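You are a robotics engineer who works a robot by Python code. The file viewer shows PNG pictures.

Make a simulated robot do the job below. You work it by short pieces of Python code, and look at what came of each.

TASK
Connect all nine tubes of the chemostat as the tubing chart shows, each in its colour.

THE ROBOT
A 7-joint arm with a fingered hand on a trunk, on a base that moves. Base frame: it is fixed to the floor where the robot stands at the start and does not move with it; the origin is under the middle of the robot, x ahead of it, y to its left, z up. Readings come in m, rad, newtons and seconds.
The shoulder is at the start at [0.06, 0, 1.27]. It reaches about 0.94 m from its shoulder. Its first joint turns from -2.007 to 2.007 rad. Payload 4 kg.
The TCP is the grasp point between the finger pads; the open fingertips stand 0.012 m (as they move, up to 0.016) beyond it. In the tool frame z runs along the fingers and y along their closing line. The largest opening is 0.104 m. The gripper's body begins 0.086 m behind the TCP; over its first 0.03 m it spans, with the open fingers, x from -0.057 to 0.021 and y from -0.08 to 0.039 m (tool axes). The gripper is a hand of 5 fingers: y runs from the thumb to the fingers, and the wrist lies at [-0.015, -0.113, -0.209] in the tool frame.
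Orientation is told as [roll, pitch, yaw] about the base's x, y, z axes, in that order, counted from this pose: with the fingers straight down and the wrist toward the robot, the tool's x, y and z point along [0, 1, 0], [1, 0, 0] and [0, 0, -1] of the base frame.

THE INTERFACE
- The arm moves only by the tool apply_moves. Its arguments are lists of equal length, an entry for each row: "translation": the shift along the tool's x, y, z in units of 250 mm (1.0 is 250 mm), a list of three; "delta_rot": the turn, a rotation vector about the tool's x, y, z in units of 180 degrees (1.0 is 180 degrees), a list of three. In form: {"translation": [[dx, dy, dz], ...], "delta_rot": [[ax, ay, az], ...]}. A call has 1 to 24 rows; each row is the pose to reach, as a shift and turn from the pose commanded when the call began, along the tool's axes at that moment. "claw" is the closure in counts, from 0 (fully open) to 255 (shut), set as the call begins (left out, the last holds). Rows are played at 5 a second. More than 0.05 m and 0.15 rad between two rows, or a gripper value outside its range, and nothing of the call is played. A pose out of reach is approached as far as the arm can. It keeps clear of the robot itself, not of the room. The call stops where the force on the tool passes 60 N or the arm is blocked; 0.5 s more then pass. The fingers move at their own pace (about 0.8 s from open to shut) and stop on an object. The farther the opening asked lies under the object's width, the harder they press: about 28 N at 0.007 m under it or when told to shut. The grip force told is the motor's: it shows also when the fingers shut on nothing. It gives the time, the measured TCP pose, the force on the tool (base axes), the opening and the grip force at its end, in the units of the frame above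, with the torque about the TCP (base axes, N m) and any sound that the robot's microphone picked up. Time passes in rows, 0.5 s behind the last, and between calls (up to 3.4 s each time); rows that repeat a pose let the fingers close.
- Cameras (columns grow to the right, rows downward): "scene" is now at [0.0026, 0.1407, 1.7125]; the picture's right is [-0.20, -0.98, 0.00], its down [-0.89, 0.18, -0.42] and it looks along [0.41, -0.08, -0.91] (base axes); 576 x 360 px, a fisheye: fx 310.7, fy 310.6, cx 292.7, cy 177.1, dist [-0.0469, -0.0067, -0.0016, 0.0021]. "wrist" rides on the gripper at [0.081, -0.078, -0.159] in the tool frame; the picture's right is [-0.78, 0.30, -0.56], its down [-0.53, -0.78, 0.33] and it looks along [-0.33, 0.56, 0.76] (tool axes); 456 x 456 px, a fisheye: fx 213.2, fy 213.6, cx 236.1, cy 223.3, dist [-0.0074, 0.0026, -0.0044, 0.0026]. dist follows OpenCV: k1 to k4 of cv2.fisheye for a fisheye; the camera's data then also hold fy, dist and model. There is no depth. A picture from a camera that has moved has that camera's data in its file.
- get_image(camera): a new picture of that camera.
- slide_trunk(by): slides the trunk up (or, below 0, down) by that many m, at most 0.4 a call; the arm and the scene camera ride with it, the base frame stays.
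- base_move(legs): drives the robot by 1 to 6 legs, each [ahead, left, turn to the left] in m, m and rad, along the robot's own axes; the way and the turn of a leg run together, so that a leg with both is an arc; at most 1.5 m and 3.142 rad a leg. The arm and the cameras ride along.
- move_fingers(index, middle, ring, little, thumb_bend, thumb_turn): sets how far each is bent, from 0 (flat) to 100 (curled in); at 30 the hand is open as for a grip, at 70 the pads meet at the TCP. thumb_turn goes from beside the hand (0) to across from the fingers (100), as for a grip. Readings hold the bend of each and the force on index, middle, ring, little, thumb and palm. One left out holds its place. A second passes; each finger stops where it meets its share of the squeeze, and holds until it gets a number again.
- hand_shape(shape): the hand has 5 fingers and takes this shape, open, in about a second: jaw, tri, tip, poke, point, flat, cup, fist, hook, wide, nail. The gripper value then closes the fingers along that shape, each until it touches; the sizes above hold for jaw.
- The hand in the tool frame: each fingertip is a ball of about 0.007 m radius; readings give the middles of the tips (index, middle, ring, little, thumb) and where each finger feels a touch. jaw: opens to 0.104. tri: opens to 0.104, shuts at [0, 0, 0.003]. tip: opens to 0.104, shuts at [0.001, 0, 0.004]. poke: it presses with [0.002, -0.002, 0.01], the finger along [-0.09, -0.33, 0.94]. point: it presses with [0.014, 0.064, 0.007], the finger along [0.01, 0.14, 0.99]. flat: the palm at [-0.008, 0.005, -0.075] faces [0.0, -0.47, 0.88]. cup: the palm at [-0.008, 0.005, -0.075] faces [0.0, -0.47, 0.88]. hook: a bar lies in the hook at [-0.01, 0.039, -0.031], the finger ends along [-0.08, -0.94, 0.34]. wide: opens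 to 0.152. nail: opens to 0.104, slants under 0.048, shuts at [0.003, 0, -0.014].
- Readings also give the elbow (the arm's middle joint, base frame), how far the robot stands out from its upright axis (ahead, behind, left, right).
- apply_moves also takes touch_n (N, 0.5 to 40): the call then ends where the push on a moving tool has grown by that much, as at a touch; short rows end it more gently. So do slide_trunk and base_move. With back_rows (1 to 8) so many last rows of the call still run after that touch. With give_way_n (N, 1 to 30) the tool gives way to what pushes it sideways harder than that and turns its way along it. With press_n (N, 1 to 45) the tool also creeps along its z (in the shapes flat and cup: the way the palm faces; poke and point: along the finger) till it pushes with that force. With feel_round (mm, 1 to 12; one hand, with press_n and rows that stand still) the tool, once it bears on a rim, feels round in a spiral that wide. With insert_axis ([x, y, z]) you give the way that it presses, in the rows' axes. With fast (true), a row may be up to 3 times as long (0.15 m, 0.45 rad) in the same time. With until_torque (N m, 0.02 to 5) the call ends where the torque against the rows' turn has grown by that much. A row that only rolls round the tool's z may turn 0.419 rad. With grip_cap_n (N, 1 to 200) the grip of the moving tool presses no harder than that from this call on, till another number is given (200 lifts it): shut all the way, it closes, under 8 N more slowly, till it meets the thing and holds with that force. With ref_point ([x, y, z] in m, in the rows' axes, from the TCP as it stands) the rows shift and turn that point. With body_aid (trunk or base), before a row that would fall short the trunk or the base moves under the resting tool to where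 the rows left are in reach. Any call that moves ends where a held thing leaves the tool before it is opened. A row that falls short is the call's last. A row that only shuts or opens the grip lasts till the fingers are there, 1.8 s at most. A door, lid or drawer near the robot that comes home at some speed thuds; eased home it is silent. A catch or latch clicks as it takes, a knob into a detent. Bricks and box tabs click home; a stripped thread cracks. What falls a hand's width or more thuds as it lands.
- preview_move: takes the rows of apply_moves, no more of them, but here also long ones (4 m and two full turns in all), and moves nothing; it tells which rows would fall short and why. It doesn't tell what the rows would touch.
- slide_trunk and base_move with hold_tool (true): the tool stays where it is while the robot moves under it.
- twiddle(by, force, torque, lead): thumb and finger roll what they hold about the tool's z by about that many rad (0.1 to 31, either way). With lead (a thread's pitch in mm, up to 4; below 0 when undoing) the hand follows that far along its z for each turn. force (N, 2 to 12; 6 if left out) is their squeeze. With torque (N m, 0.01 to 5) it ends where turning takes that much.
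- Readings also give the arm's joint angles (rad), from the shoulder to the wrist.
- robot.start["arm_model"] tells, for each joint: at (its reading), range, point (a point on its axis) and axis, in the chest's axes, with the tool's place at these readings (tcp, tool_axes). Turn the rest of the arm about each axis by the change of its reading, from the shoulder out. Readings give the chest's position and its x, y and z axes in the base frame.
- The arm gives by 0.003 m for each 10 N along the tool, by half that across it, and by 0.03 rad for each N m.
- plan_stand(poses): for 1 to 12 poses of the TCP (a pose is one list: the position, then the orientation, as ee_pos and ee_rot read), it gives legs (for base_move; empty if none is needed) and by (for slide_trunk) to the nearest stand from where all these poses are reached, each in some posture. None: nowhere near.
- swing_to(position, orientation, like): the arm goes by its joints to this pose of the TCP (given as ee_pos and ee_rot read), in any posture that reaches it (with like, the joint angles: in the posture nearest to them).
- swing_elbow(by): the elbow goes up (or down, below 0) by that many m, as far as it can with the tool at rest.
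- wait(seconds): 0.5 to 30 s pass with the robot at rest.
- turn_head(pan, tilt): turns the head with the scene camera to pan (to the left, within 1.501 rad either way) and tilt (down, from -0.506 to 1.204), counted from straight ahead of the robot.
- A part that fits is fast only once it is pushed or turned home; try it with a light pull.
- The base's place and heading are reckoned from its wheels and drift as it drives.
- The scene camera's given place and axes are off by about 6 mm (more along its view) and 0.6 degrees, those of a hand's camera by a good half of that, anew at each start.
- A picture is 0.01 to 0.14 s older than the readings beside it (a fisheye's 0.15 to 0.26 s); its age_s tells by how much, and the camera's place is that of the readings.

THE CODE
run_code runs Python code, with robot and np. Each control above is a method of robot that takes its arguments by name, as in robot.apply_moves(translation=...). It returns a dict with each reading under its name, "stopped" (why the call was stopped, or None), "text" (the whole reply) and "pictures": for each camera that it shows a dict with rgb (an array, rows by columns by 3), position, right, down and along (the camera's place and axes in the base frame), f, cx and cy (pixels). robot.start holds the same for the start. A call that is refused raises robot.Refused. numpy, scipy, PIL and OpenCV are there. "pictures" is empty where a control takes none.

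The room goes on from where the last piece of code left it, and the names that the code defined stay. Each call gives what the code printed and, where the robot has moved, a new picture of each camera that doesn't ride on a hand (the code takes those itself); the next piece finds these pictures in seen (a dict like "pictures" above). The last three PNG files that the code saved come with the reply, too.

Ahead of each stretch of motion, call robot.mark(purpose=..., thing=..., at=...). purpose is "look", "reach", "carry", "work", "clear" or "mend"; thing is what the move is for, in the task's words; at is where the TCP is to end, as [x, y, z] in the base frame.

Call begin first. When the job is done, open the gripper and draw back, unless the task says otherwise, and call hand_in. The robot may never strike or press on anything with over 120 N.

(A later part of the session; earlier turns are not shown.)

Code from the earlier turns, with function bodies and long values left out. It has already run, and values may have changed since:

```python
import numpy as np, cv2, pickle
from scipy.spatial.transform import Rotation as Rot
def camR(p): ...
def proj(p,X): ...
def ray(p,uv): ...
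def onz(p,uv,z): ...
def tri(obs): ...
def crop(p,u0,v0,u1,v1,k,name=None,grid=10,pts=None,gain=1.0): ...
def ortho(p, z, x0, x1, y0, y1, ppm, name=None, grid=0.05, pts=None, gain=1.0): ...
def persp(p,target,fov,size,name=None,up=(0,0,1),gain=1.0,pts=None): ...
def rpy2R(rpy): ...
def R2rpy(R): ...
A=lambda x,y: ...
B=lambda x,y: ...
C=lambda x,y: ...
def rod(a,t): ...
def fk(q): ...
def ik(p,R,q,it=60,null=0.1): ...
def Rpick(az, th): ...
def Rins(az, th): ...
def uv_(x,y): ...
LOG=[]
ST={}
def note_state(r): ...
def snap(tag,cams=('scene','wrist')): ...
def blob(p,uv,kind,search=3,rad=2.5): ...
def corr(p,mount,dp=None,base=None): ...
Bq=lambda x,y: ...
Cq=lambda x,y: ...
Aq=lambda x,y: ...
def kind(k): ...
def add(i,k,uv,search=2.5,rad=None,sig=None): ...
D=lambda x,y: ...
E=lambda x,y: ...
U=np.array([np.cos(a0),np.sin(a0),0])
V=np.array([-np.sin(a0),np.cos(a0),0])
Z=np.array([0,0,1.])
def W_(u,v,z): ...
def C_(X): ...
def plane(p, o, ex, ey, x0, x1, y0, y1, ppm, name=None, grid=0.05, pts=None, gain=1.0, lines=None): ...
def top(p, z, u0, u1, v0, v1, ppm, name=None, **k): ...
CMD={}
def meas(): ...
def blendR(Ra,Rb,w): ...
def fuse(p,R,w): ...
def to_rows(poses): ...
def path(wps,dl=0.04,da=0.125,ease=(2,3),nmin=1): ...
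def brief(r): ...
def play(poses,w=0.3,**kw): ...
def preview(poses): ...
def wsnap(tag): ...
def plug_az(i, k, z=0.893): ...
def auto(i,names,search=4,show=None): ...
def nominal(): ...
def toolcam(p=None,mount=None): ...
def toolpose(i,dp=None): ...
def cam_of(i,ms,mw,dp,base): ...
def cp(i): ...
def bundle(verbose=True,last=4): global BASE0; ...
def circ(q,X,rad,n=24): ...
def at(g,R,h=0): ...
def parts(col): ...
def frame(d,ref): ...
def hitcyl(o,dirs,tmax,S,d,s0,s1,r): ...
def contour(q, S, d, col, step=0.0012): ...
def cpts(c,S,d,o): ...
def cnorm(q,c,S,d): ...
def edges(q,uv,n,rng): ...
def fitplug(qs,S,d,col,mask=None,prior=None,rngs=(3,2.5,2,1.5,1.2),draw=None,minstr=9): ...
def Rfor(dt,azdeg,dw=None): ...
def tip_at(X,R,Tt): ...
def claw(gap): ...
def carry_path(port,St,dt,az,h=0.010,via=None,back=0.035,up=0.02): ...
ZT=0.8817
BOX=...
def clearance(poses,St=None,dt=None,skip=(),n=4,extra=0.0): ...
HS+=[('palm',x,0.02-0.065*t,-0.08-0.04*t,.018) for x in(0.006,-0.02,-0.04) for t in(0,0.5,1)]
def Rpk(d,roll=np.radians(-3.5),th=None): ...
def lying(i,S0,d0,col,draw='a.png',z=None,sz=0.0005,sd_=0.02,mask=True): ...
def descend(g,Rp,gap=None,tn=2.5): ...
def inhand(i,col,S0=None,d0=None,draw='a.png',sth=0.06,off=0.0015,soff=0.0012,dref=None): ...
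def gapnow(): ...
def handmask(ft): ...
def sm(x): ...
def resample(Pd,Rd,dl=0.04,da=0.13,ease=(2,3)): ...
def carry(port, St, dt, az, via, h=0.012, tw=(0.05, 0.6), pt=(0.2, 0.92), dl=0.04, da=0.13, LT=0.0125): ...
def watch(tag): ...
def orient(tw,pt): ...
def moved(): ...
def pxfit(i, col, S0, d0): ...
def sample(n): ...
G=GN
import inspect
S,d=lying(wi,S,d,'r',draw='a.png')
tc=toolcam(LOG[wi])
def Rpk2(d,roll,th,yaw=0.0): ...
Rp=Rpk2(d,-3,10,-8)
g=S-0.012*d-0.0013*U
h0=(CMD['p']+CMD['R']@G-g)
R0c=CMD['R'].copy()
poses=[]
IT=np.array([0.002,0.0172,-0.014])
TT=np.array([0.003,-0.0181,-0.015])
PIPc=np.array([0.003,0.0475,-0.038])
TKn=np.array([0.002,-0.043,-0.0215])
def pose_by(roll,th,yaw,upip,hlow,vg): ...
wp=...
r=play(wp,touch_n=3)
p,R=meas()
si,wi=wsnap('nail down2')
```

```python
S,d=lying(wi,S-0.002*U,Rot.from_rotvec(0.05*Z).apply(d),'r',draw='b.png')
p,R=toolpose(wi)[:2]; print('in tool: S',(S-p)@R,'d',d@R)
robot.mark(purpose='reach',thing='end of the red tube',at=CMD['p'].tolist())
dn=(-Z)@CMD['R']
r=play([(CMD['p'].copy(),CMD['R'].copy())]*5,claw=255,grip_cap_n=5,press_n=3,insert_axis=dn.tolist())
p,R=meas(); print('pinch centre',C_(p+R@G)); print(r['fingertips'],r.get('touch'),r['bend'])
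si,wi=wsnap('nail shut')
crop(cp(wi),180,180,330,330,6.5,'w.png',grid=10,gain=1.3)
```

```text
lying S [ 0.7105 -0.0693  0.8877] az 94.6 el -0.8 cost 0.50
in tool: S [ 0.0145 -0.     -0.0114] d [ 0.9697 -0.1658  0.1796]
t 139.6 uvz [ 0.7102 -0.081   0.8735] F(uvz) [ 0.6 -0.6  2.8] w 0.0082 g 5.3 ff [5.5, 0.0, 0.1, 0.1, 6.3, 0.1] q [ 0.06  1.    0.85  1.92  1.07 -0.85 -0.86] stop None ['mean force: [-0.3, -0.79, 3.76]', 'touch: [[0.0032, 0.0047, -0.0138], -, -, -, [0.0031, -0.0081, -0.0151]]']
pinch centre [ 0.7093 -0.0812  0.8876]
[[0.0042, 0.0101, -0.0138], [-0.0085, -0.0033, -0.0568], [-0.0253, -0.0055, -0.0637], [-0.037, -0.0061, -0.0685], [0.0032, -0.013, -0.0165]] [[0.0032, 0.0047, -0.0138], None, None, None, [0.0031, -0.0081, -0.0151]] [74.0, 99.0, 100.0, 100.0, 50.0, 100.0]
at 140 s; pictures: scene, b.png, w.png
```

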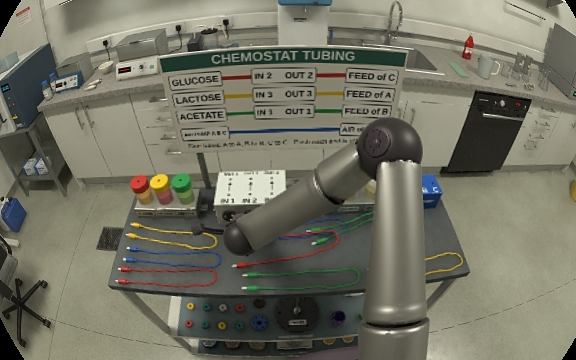

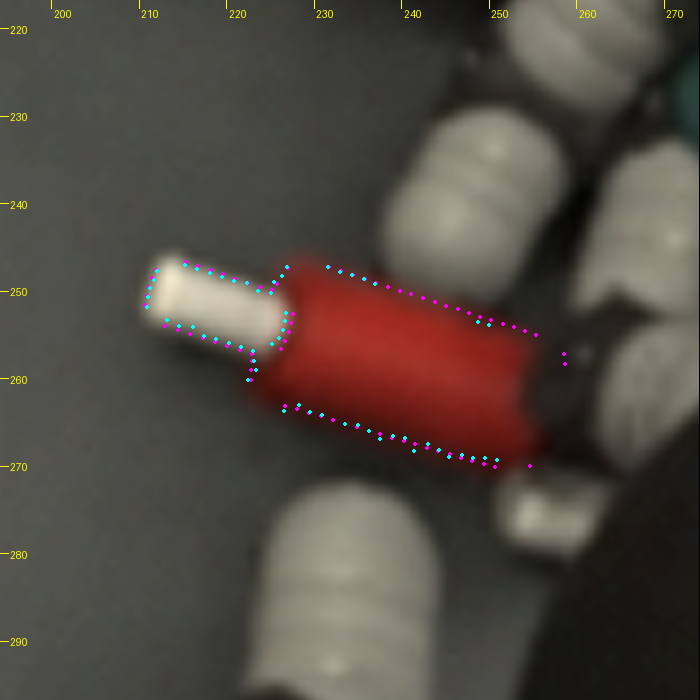

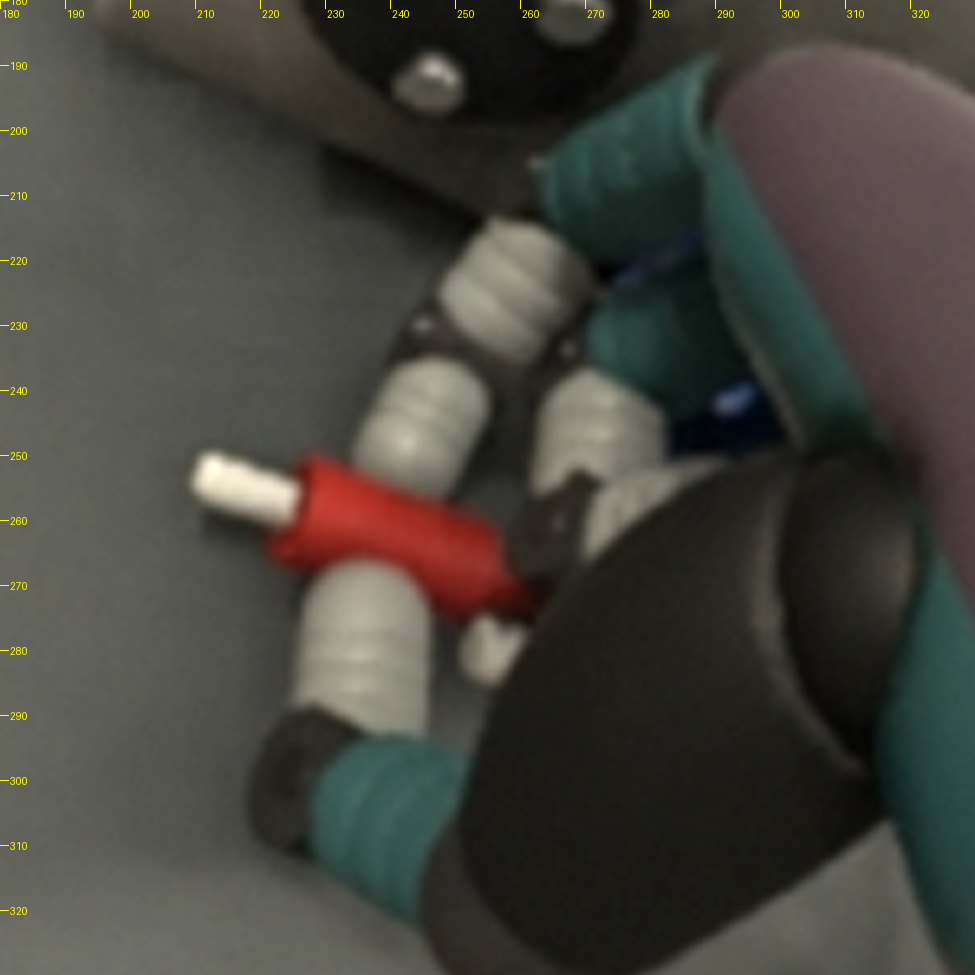

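```python
def nailfit(i,col,S0,d0,draw=None,soff=0.002,sth=0.1,dref=None,quiet=False):
    ft=np.array(LOG[i]['st']['fingertips']); mid=(ft[0]+ft[4])/2; ey=(ft[0]-ft[4]); ey/=np.linalg.norm(ey)
    dref=d0 if dref is None else dref
    def prior(S,d):
        e=(S-mid)-((S-mid)@d)*d; n=np.cross(d,ey); n/=np.linalg.norm(n)
        return np.array([e@ey/0.0004,e@n/soff,(d[2]-dref[2])/sth])*0.7
    S,d,sd,c=fitplug([toolcam(LOG[i])],S0,d0,col,mask=handmask(ft),prior=prior,draw=draw,rngs=(4,3,2.5,2,1.5,1.2))
    e=(S-mid)-((S-mid)@d)*d; n=np.cross(d,ey); n/=np.linalg.norm(n)
    if not quiet: print('S',S,'d',d,'tilt %.1f yaw %.1f'%(np.degrees(np.arctan2(d[2],d[0])),np.degrees(np.arcsin(d[1]))),'out %.1f mm'%((S-mid)@d*1000),'off %.1f y %.1f'%(e@n*1000,e@ey*1000),'gap %.1f'%(np.linalg.norm(ft[0]-ft[4])*1000),'line %.1f'%np.degrees(np.arcsin(ey[2])),'cost %.2f'%c)
    return S,d
St,dt=nailfit(wi,'r',np.array([0.0145,-0.003,-0.0125]),np.array([0.97,-0.166,0.18]),draw='a.png')
def wp1(tag):
    snap(tag,('wrist',)); return len(LOG)-1
p0,R0c=CMD['p'].copy(),CMD['R'].copy()
robot.mark(purpose='carry',thing='end of the red tube',at=(p0+0.04*Z-0.006*U).tolist())
r=play([(p0+h*Z-k*U,R0c) for h,k in ((0.004,0),(0.011,0.0005),(0.019,0.002),(0.027,0.004),(0.035,0.0055),(0.04,0.006))])
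print(r['fingertips'][0],r['fingertips'][4],r.get('touch'))
wi=wp1('lifted'); St,dt=nailfit(wi,'r',St,dt,draw='b.png')
crop(cp(wi),180,180,330,330,6.5,'w.png',grid=10,gain=1.3)
```

```text
S [ 0.0136 -0.0025 -0.0095] d [ 0.9576 -0.0761  0.278 ] tilt 16.2 yaw -4.4 out 11.1 mm off 2.7 y 0.1 gap 23.3 line 6.7 cost 0.36
t 141.2 uvz [ 0.7039 -0.0825  0.9125] F(uvz) [-0.4  1.1  0. ] w 0.008 g 5.1 ff [5.2, 0.1, 0.1, 0.1, 5.2, 0.1] q [ 0.09  0.89  0.89  1.94  1.19 -0.84 -0.93] stop None ['touch: [[0.0024, 0.0052, -0.0136], -, -, -, [0.0041, -0.0079, -0.0152]]']
   err mm [-0.3 -1.5 -1. ] mrad [0. 0. 0.]
[0.0047, 0.0096, -0.0128] [0.0028, -0.013, -0.0157] [[0.0024, 0.0052, -0.0136], None, None, None, [0.0041, -0.0079, -0.0152]]
S [ 0.0138 -0.0025 -0.0092] d [ 0.9587 -0.0571  0.2785] tilt 16.2 yaw -3.3 out 11.1 mm off 2.0 y 0.1 gap 22.9 line 7.3 cost 0.38
at 142 s; pictures: scene, a.png, b.png, w.png
```

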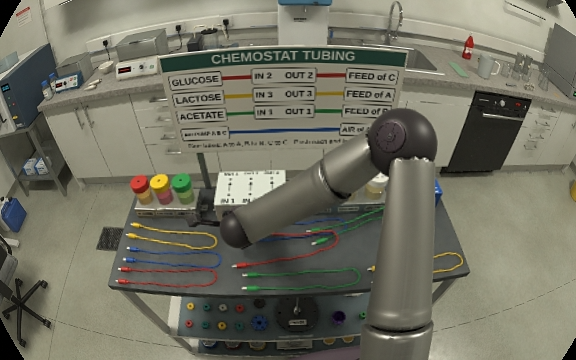

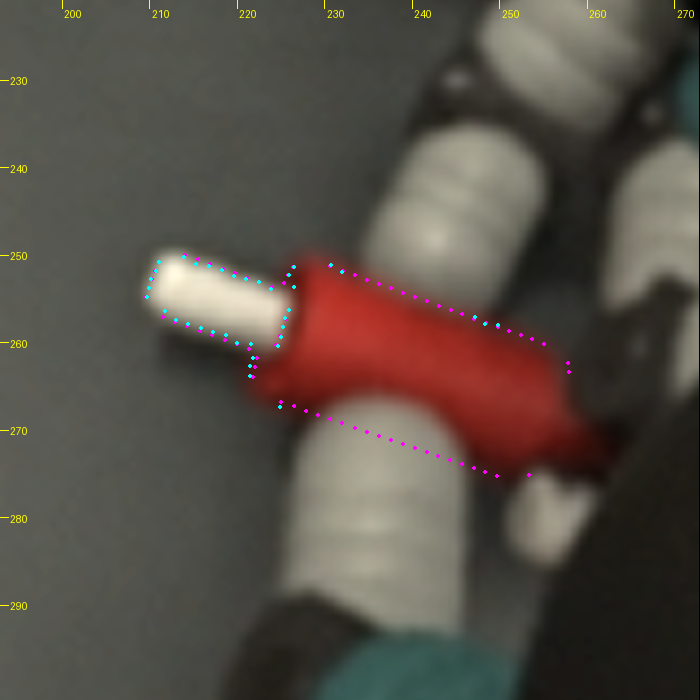

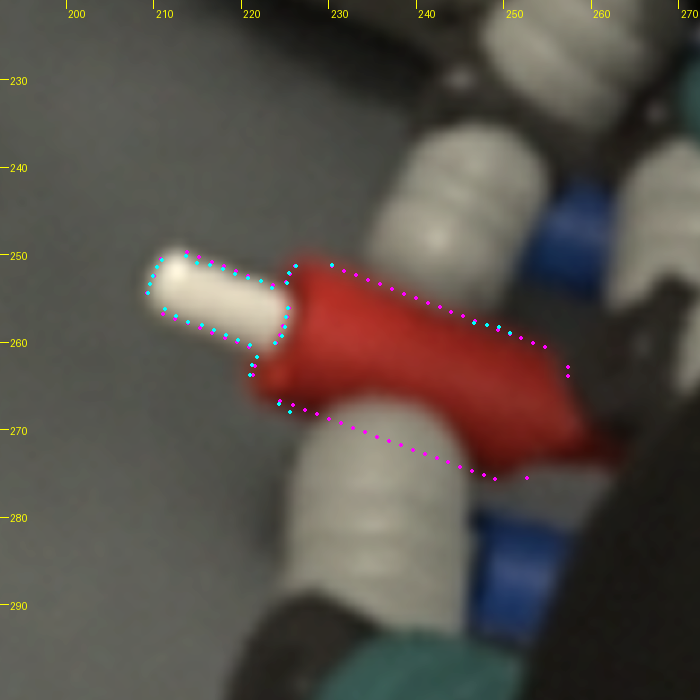

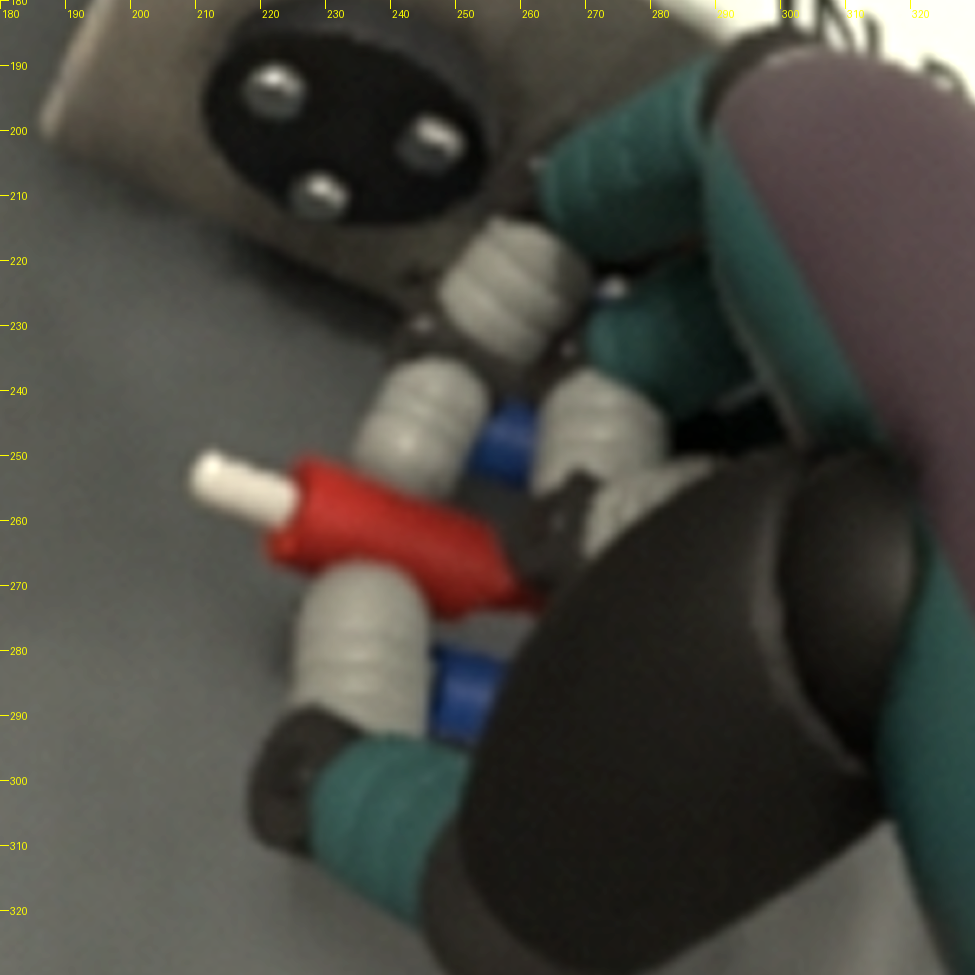

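```python
def nailfit(i,col,S0,d0,draw=None,off=0.0004,soff=0.0007,sth=0.02,tilt=None,quiet=False,sy=0.0007):
    ft=np.array(LOG[i]['st']['fingertips']); mid=(ft[0]+ft[4])/2; ey=(ft[0]-ft[4]); ey/=np.linalg.norm(ey)
    dz=d0[2] if tilt is None else np.sin(np.radians(tilt))
    def prior(S,d):
        e=(S-mid)-((S-mid)@d)*d; n=np.cross(d,ey); n/=np.linalg.norm(n)
        return np.array([e@ey/sy,(e@n-off)/soff,(d[2]-dz)/sth])
    S,d,sd,c=fitplug([toolcam(LOG[i])],S0,d0,col,mask=handmask(ft),prior=prior,draw=draw,rngs=(4,3,2.5,2,1.5,1.2))
    e=(S-mid)-((S-mid)@d)*d; n=np.cross(d,ey); n/=np.linalg.norm(n)
    if not quiet: print('S',S,'d',d,'tilt %.1f yaw %.1f'%(np.degrees(np.arctan2(d[2],d[0])),np.degrees(np.arcsin(d[1]))),'out %.1f mm'%((S-mid)@d*1000),'off %.1f y %.1f'%(e@n*1000,e@ey*1000),'gap %.1f'%(np.linalg.norm(ft[0]-ft[4])*1000),'line %.1f'%np.degrees(np.arcsin(ey[2])),'cost %.2f'%c)
    return S,d
St,dt=nailfit(wi,'r',St,dt,tilt=10.5)
HS_tri=list(HS)
HS=[('itip',0.004,0.010,-0.0135,.007),('idip',0.004,0.026,-0.021,.008),('ipip',0.004,0.043,-0.04,.009),('iprox',0.006,0.037,-0.058,.0105),('imcp',0.008,0.03,-0.07,.012),
('ttip',0.003,-0.013,-0.016,.0075),('tip_',0.002,-0.026,-0.019,.008),('tprox',0.002,-0.038,-0.023,.0095),('tmcp',0,-0.04,-0.045,.012),('tmeta',0,-0.037,-0.066,.017),('imid',0.004,0.035,-0.03,.008)]+HS_tri[10:]
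HN=[h[0] for h in HS]; HP=np.array([h[1:4] for h in HS]); HR=np.array([h[4] for h in HS])
BOX['pump']=(0.765,0.888,-0.223,-0.023,ZT,0.9685)
print(C_(CMD['p']))
poses=carry('OUT2',St,dt,-28,via=[(0.25,0.70,-0.095,0.965),(0.55,0.73,-0.11,1.01),(0.8,0.82,-0.122,1.02)],h=0.014,tw=(0.05,0.7),pt=(0.1,0.8))
clearance(poses,St,dt,n=6); preview(poses)
for p,R in poses: print(np.round(C_(p+R@G),3),np.round(C_(R@dt),2))
```

```text
S [ 0.0144 -0.0032 -0.0109] d [ 0.975  -0.0828  0.2062] tilt 11.9 yaw -4.8 out 11.2 mm off 1.1 y -0.5 gap 22.9 line 7.3 cost 0.59
[ 0.7041 -0.0815  0.9132]
pitch 88 twist -60
clearance: ['pump/ipip row0 13mm', 'chart/mdip row19 16mm', 'table/mtip row0 31mm', 'post2/ipip row19 83mm', 'bA/palm row19 104mm', 'vA/tprox row19 130mm']
20 rows; every row is in reach
fingertips at the last pose, as now bent (base frame): [[0.845, 0.215, 1.006], [0.803, 0.206, 1.026], [0.799, 0.202, 1.043], [0.796, 0.201, 1.056], [0.84, 0.193, 1.005]]
[ 0.701 -0.085  0.94 ] [ 0.01  1.   -0.04]
[ 0.698 -0.089  0.959] [ 0.01  1.   -0.06]
[ 0.697 -0.092  0.971] [ 0.01  0.99 -0.14]
[ 0.696 -0.093  0.979] [ 0.    0.97 -0.23]
[ 0.695 -0.094  0.985] [ 0.    0.95 -0.32]
[ 0.696 -0.094  0.991] [ 0.    0.91 -0.4 ]
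[ 0.698 -0.095  0.996] [ 0.    0.87 -0.49]
[ 0.7   -0.096  1.   ] [ 0.    0.82 -0.58]
[ 0.703 -0.097  1.004] [ 0.    0.76 -0.65]
[ 0.706 -0.098  1.007] [ 0.    0.69 -0.73]
[ 0.71 -0.1   1.01] [ 0.    0.61 -0.8 ]
[ 0.714 -0.101  1.013] [ 0.    0.52 -0.85]
[ 0.719 -0.103  1.014] [ 0.    0.42 -0.91]
[ 0.727 -0.105  1.016] [ 0.    0.32 -0.95]
[ 0.742 -0.108  1.017] [ 0.    0.21 -0.98]
[ 0.767 -0.111  1.019] [ 0.    0.09 -1.  ]
[ 0.804 -0.115  1.021] [ 0.  0. -1.]
[ 0.833 -0.118  1.018] [-0. -0. -1.]
[ 0.851 -0.12   1.012] [-0. -0. -1.]
[ 0.86  -0.121  1.008] [-0. -0. -1.]
at 142 s; pictures: scene
```

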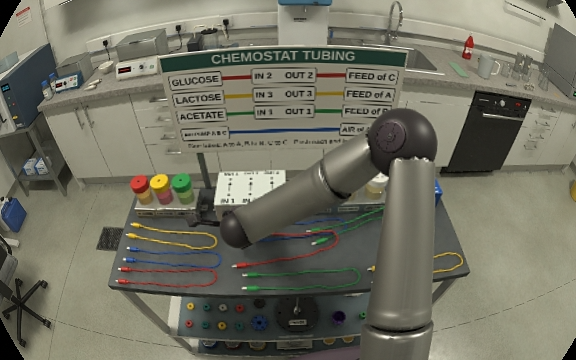

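```python
robot.mark(purpose='carry',thing='end of the red tube to OUT 2',at=poses[-1][0].tolist())
def chk(tag,col,draw='a.png'):
    global St,dt,wi
    wi=wp1(tag); ft=np.array(ST['fingertips'])
    b=blob(LOG[wi],tuple(proj(toolcam(LOG[wi]),St+0.006*dt)[0]),'white',7,8)
    print(tag,'tips',(ft[[0,4]]*1000).round(1).tolist(),'touch',ST.get('touch'),'tip px',None if b is None else np.round(b[0],2))
    return nailfit(wi,col,St,dt,draw=draw,soff=0.002,sth=0.05)
b=blob(LOG[wi],tuple(proj(toolcam(LOG[wi]),St+0.006*dt)[0]),'white',7,8); print('ref tip px',b[0])
r=play(poses[:8])
_=chk('c1','r')
crop(cp(wi),0,0,456,456,2,'w.png',grid=50,gain=1.2)
```

```text
ref tip px [217.517  254.7769]
t 143.6 uvz [ 0.7073 -0.1016  0.9888] F(uvz) [-0.6 -0.2  0.6] w 0.0076 g 4.7 ff [5.0, 0.0, 0.0, 0.0, 5.0, 0.1] q [-0.24  0.77  0.71  2.06  0.96 -1.36 -1.07] stop None ['touch: [[0.0033, 0.0042, -0.0147], -, -, -, [0.0047, -0.008, -0.0152]]']
   err mm [-0.8  0.6 -1.5] mrad [ 1.3 -0.8  5.1]
c1 tips [[4.7, 9.6, -12.8], [2.8, -13.0, -15.7]] touch [[0.0033, 0.0042, -0.0147], None, None, None, [0.0047, -0.008, -0.0152]] tip px [222.5  247.74]
S [ 0.014  -0.0022 -0.0109] d [ 0.9911 -0.0005  0.1331] tilt 7.6 yaw -0.0 out 10.6 mm off 2.0 y -0.2 gap 22.9 line 7.3 cost 0.62
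at 144 s; pictures: scene, a.png, w.png
```

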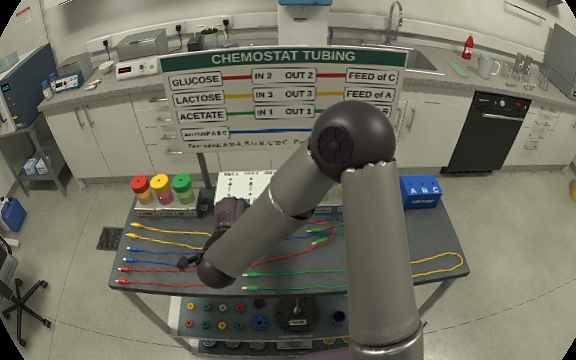

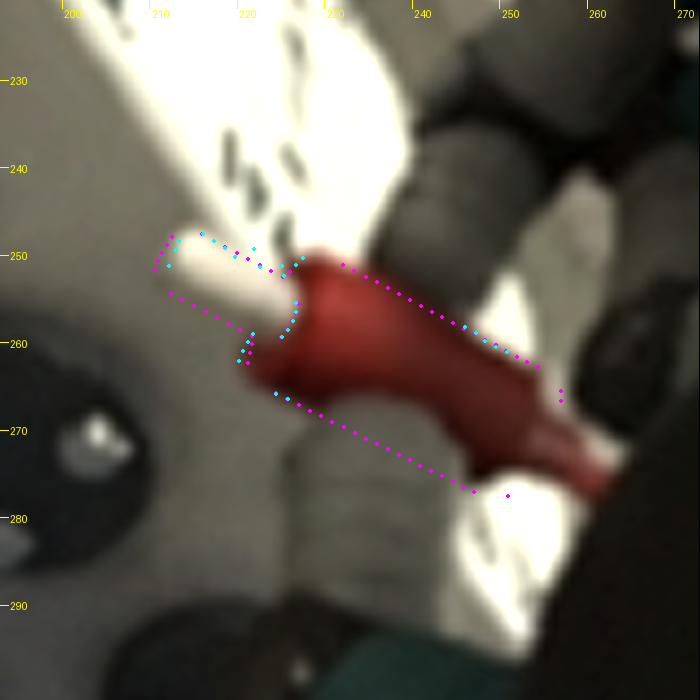

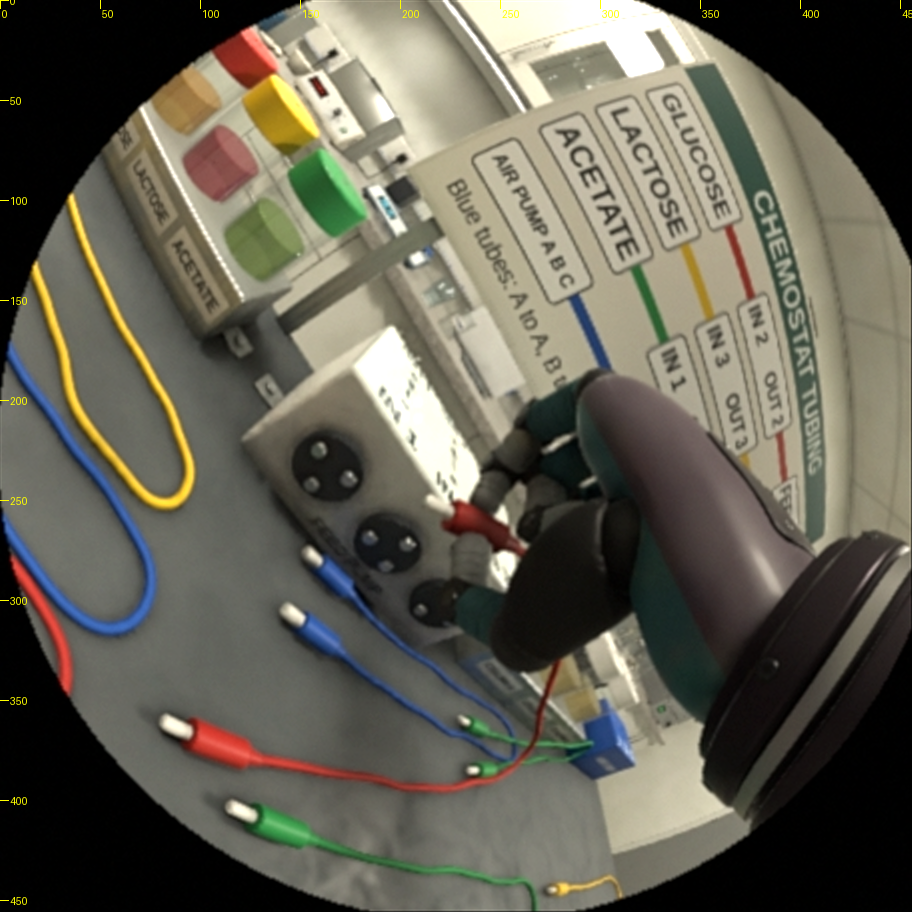

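```python
r=play(poses[8:15])
St,dt=chk('c2','r')
crop(cp(wi),0,0,456,456,2,'w.png',grid=50,gain=1.2)
```

```text
t 150.2 uvz [ 0.7537 -0.1125  1.0131] F(uvz) [-1.1  0.3 -0.2] w 0.0082 g 5.0 ff [5.8, 0.0, 0.0, 0.0, 5.5, 0.0] q [-0.36  0.78  0.4   2.08  0.53 -1.34 -1.56] stop None ['touch: [[0.0029, 0.005, -0.0138], -, -, -, [0.0025, -0.0085, -0.0149]]']
   err mm [-1.   2.  -1.9] mrad [4.4 1.7 0.7]
c2 tips [[4.2, 10.8, -13.7], [2.8, -14.4, -15.3]] touch [[0.0029, 0.005, -0.0138], None, None, None, [0.0025, -0.0085, -0.0149]] tip px [210.23 258.5 ]
S [ 0.0155 -0.0026 -0.0066] d [0.956  0.016  0.2929] tilt 17.0 yaw 0.9 out 13.8 mm off 4.1 y -0.8 gap 25.3 line 3.6 cost 0.85
at 151 s; pictures: scene, a.png, w.png
```

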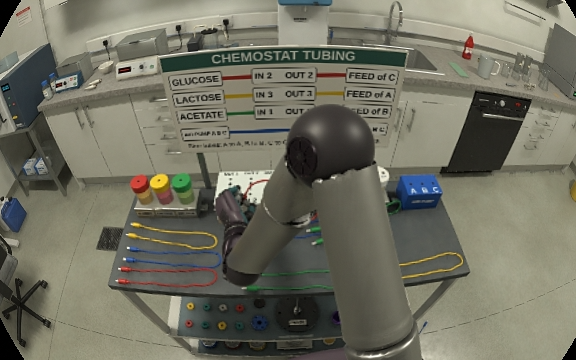

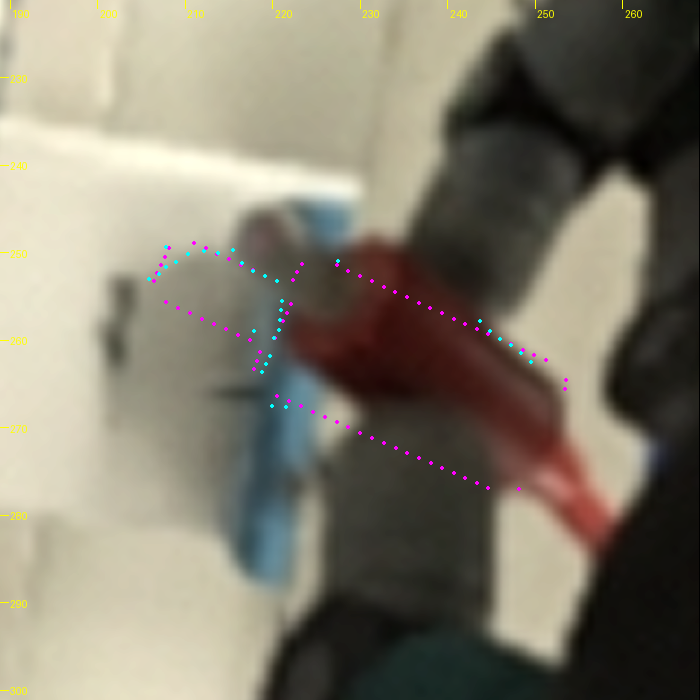

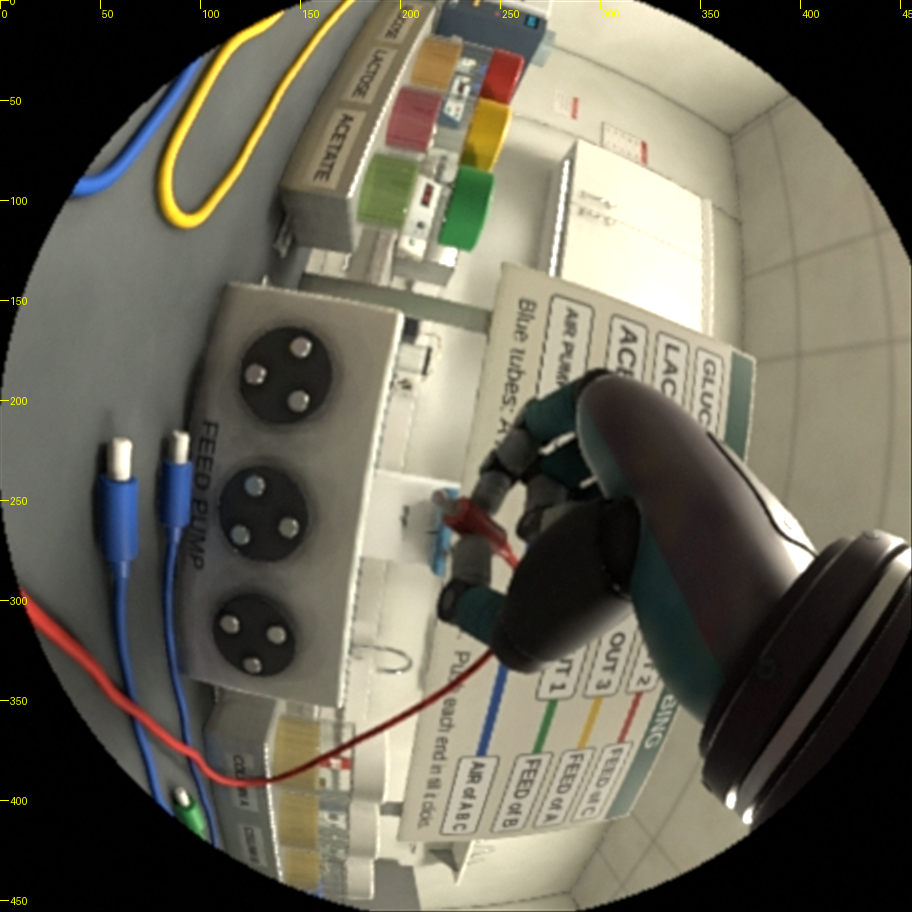

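```python
mid=np.array([0.0035,-0.0017,-0.0145])
best=[]
for tl in (-10,-20,-30):
  for yw in (0,8):
    d0=np.array([np.cos(np.radians(tl)),np.sin(np.radians(yw)),np.sin(np.radians(tl))]); d0/=np.linalg.norm(d0)
    best.append(nailfit(wi,'r',mid+0.011*d0,d0,soff=0.001,sth=0.2,sy=0.0005,draw='a.png' if (tl,yw)==(-20,0) else None))
crop(cp(wi),200,225,280,305,12,'w.png',grid=10,gain=1.8)
si=len(LOG); snap('s',('scene',))
crop(cp(si),200,160,330,260,8,'s.png',grid=10,gain=1.3)
```

```text
S [ 0.0146 -0.0028 -0.0166] d [ 0.9504 -0.0411 -0.3082] tilt -18.0 yaw -2.4 out 11.3 mm off 1.5 y -0.4 gap 25.3 line 3.6 cost 0.39
S [ 0.0147 -0.0028 -0.0167] d [ 0.9497 -0.0429 -0.3101] tilt -18.1 yaw -2.5 out 11.3 mm off 1.4 y -0.4 gap 25.3 line 3.6 cost 0.39
S [ 0.0147 -0.0028 -0.0167] d [ 0.9502 -0.0417 -0.3088] tilt -18.0 yaw -2.4 out 11.3 mm off 1.4 y -0.4 gap 25.3 line 3.6 cost 0.39
S [ 0.0105  0.0008 -0.0142] d [ 0.9382  0.3454 -0.0224] tilt -1.4 yaw 20.2 out 7.5 mm off 0.4 y 0.0 gap 25.3 line 3.6 cost 0.73
S [ 0.0147 -0.0028 -0.0167] d [ 0.95   -0.0422 -0.3094] tilt -18.0 yaw -2.4 out 11.3 mm off 1.4 y -0.4 gap 25.3 line 3.6 cost 0.40
S [ 0.0135 -0.0013 -0.0216] d [ 0.8258  0.0235 -0.5635] tilt -34.3 yaw 1.3 out 12.3 mm off -0.3 y 0.2 gap 25.3 line 3.6 cost 0.83
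at 152 s; pictures: a.png, w.png, s.png
```

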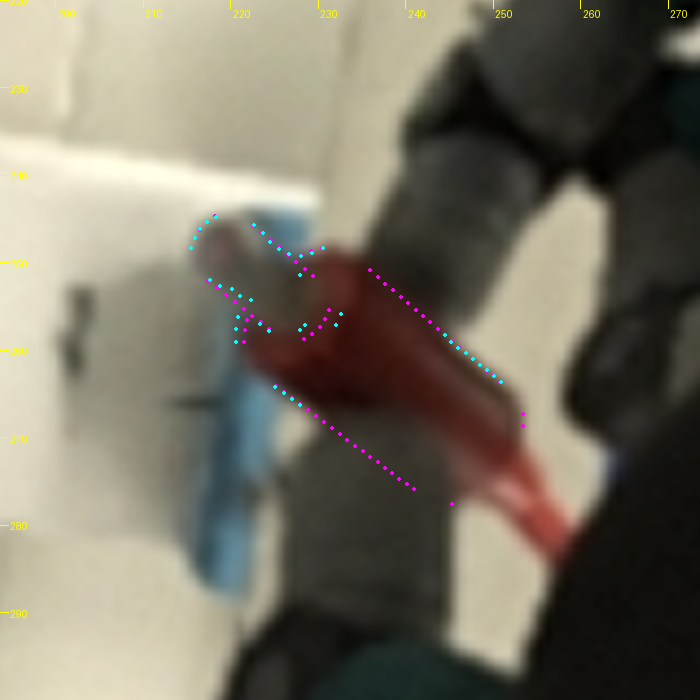

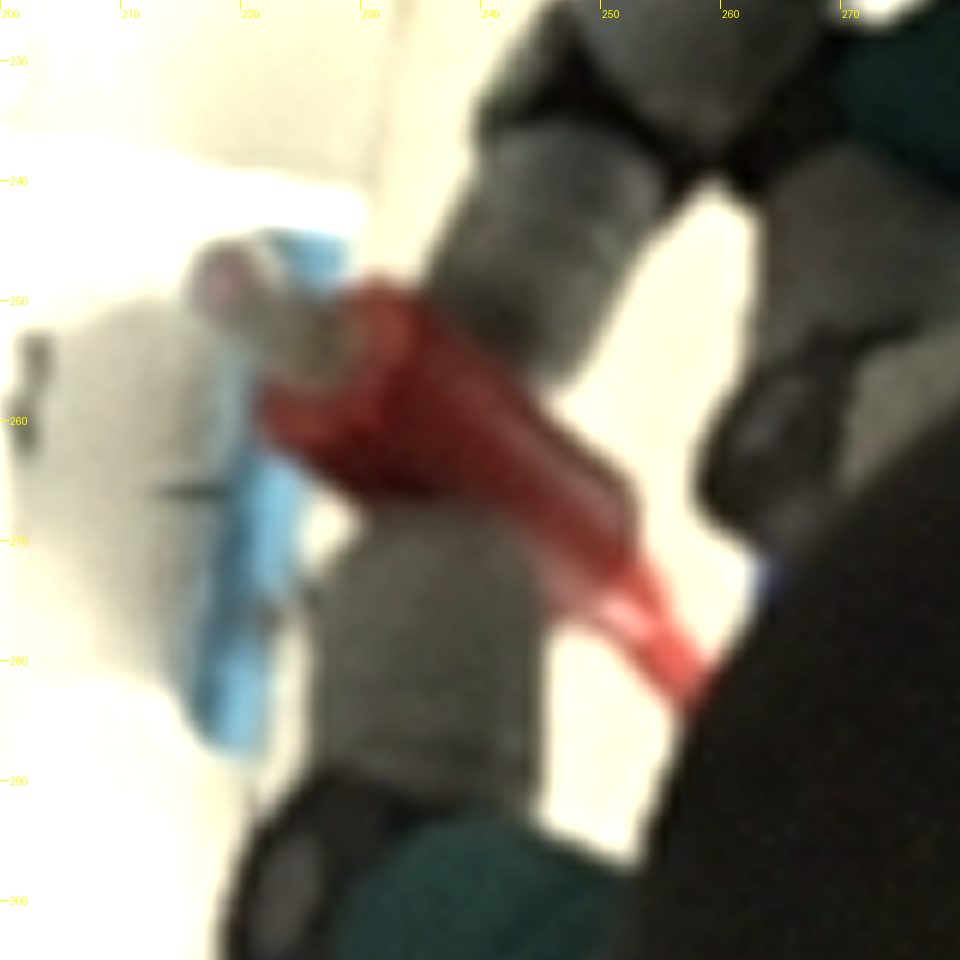

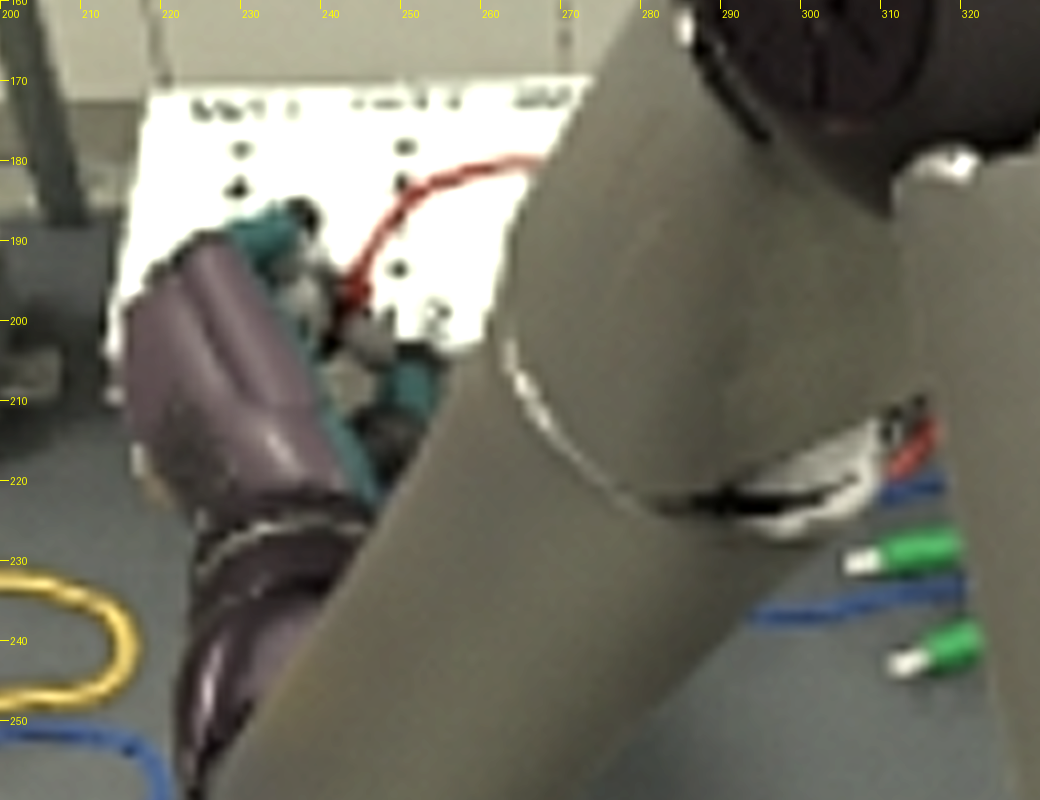

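```python
St,dt=best[0]
def dvec(tilt,yaw=0.0):
    t,y=np.radians([tilt,yaw]); return np.array([np.cos(t)*np.cos(y),np.sin(y),np.sin(t)*np.cos(y)])
MID=np.array([0.0035,-0.0017,-0.0145])
def grip_at(u,v,z,R): return (W_(u,v,z)-R@MID,R)
Rt=Rfor(dvec(10,-3),12)
poses=path([grip_at(0.825,-0.122,1.018,Rt)],da=0.13,ease=(1,2))
clearance(poses,St,dt,n=4); preview(poses)
r=play(poses)
wi=wp1('c3')
res=[nailfit(wi,'r',MID+0.011*dvec(tl,yw),dvec(tl,yw),soff=0.001,sth=0.3,sy=0.0005) for tl,yw in ((-25,0),(-15,0),(-5,0),(5,0),(-15,8),(-5,8))]
print(ST['fingertips'][0],ST['fingertips'][4],ST['touch'])
crop(cp(wi),200,225,280,305,12,'w.png',grid=10,gain=1.6)
```

```text
clearance: ['pump/plugtip row2 26mm', 'chart/mtip row7 45mm', 'table/cam row4 51mm', 'vA/fl1 row7 98mm']
8 rows; every row is in reach
fingertips at the last pose, as now bent (base frame): [[0.806, 0.2, 1.018], [0.78, 0.166, 1.037], [0.778, 0.161, 1.054], [0.777, 0.158, 1.066], [0.818, 0.179, 1.017]]
t 154.5 uvz [ 0.8393 -0.1192  1.0173] F(uvz) [-0.3 -0.3  0.6] w 0.0083 g 4.7 ff [4.6, 0.1, 0.0, 0.1, 4.8, 0.1] q [-0.04  0.81  0.18  1.87 -0.79 -1.03 -1.19] stop None ['touch: [[0.0041, 0.0054, -0.0138], -, -, -, [0.0018, -0.0082, -0.0137]]']
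   err mm [ 0.  -1.7 -1.7] mrad [ 0.9 -0.3  1. ]
S [ 0.0144 -0.001  -0.0152] d [ 0.9535  0.1208 -0.2762] tilt -16.2 yaw 6.9 out 11.4 mm off 2.5 y -0.4 gap 25.2 line 4.1 cost 0.27
S [ 0.0144 -0.001  -0.0151] d [ 0.9539  0.1231 -0.2735] tilt -16.0 yaw 7.1 out 11.4 mm off 2.5 y -0.4 gap 25.2 line 4.1 cost 0.27
S [ 0.0144 -0.001  -0.0151] d [ 0.9547  0.1267 -0.2692] tilt -15.7 yaw 7.3 out 11.3 mm off 2.5 y -0.4 gap 25.2 line 4.1 cost 0.28
S [ 0.0137 -0.0029 -0.013 ] d [ 0.9891 -0.1038  0.1042] tilt 6.0 yaw -6.0 out 11.0 mm off 0.2 y 0.1 gap 25.2 line 4.1 cost 0.55
S [ 0.0144 -0.001  -0.0151] d [ 0.9539  0.1224 -0.2742] tilt -16.0 yaw 7.0 out 11.4 mm off 2.5 y -0.4 gap 25.2 line 4.1 cost 0.28
S [ 0.0144 -0.001  -0.0151] d [ 0.954   0.1236 -0.2732] tilt -16.0 yaw 7.1 out 11.4 mm off 2.5 y -0.4 gap 25.2 line 4.1 cost 0.28
[0.0028, 0.0107, -0.0135] [0.0028, -0.0144, -0.0153] [[0.0041, 0.0054, -0.0138], None, None, None, [0.0018, -0.0082, -0.0137]]
at 155 s; pictures: scene, w.png
```

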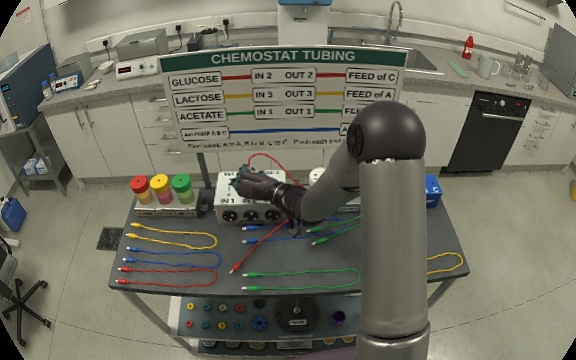

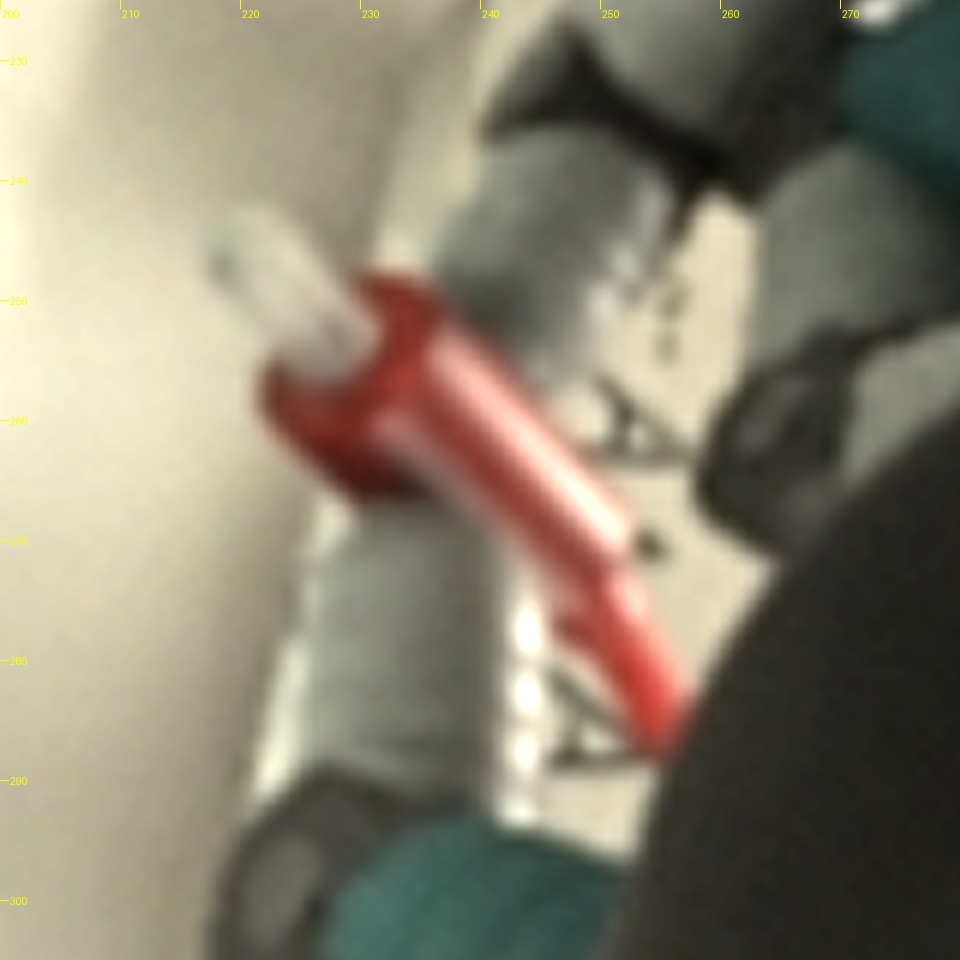

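```python
St,dt=res[1]
si,wi=wsnap('c3b')
crop(cp(si),200,135,360,285,6.5,'s.png',grid=10,gain=1.2)
crop(cp(wi),0,0,456,456,2.2,'w.png',grid=50,gain=1.2)
_=nailfit(wi,'r',St,dt,soff=0.001,sth=0.3,sy=0.0005,draw='a.png')
```

```text
S [ 0.0141 -0.0007 -0.0156] d [ 0.9368  0.1326 -0.3238] tilt -19.1 yaw 7.6 out 11.1 mm off 2.6 y -0.1 gap 25.2 line 4.1 cost 0.39
at 159 s; pictures: s.png, w.png, a.png
```

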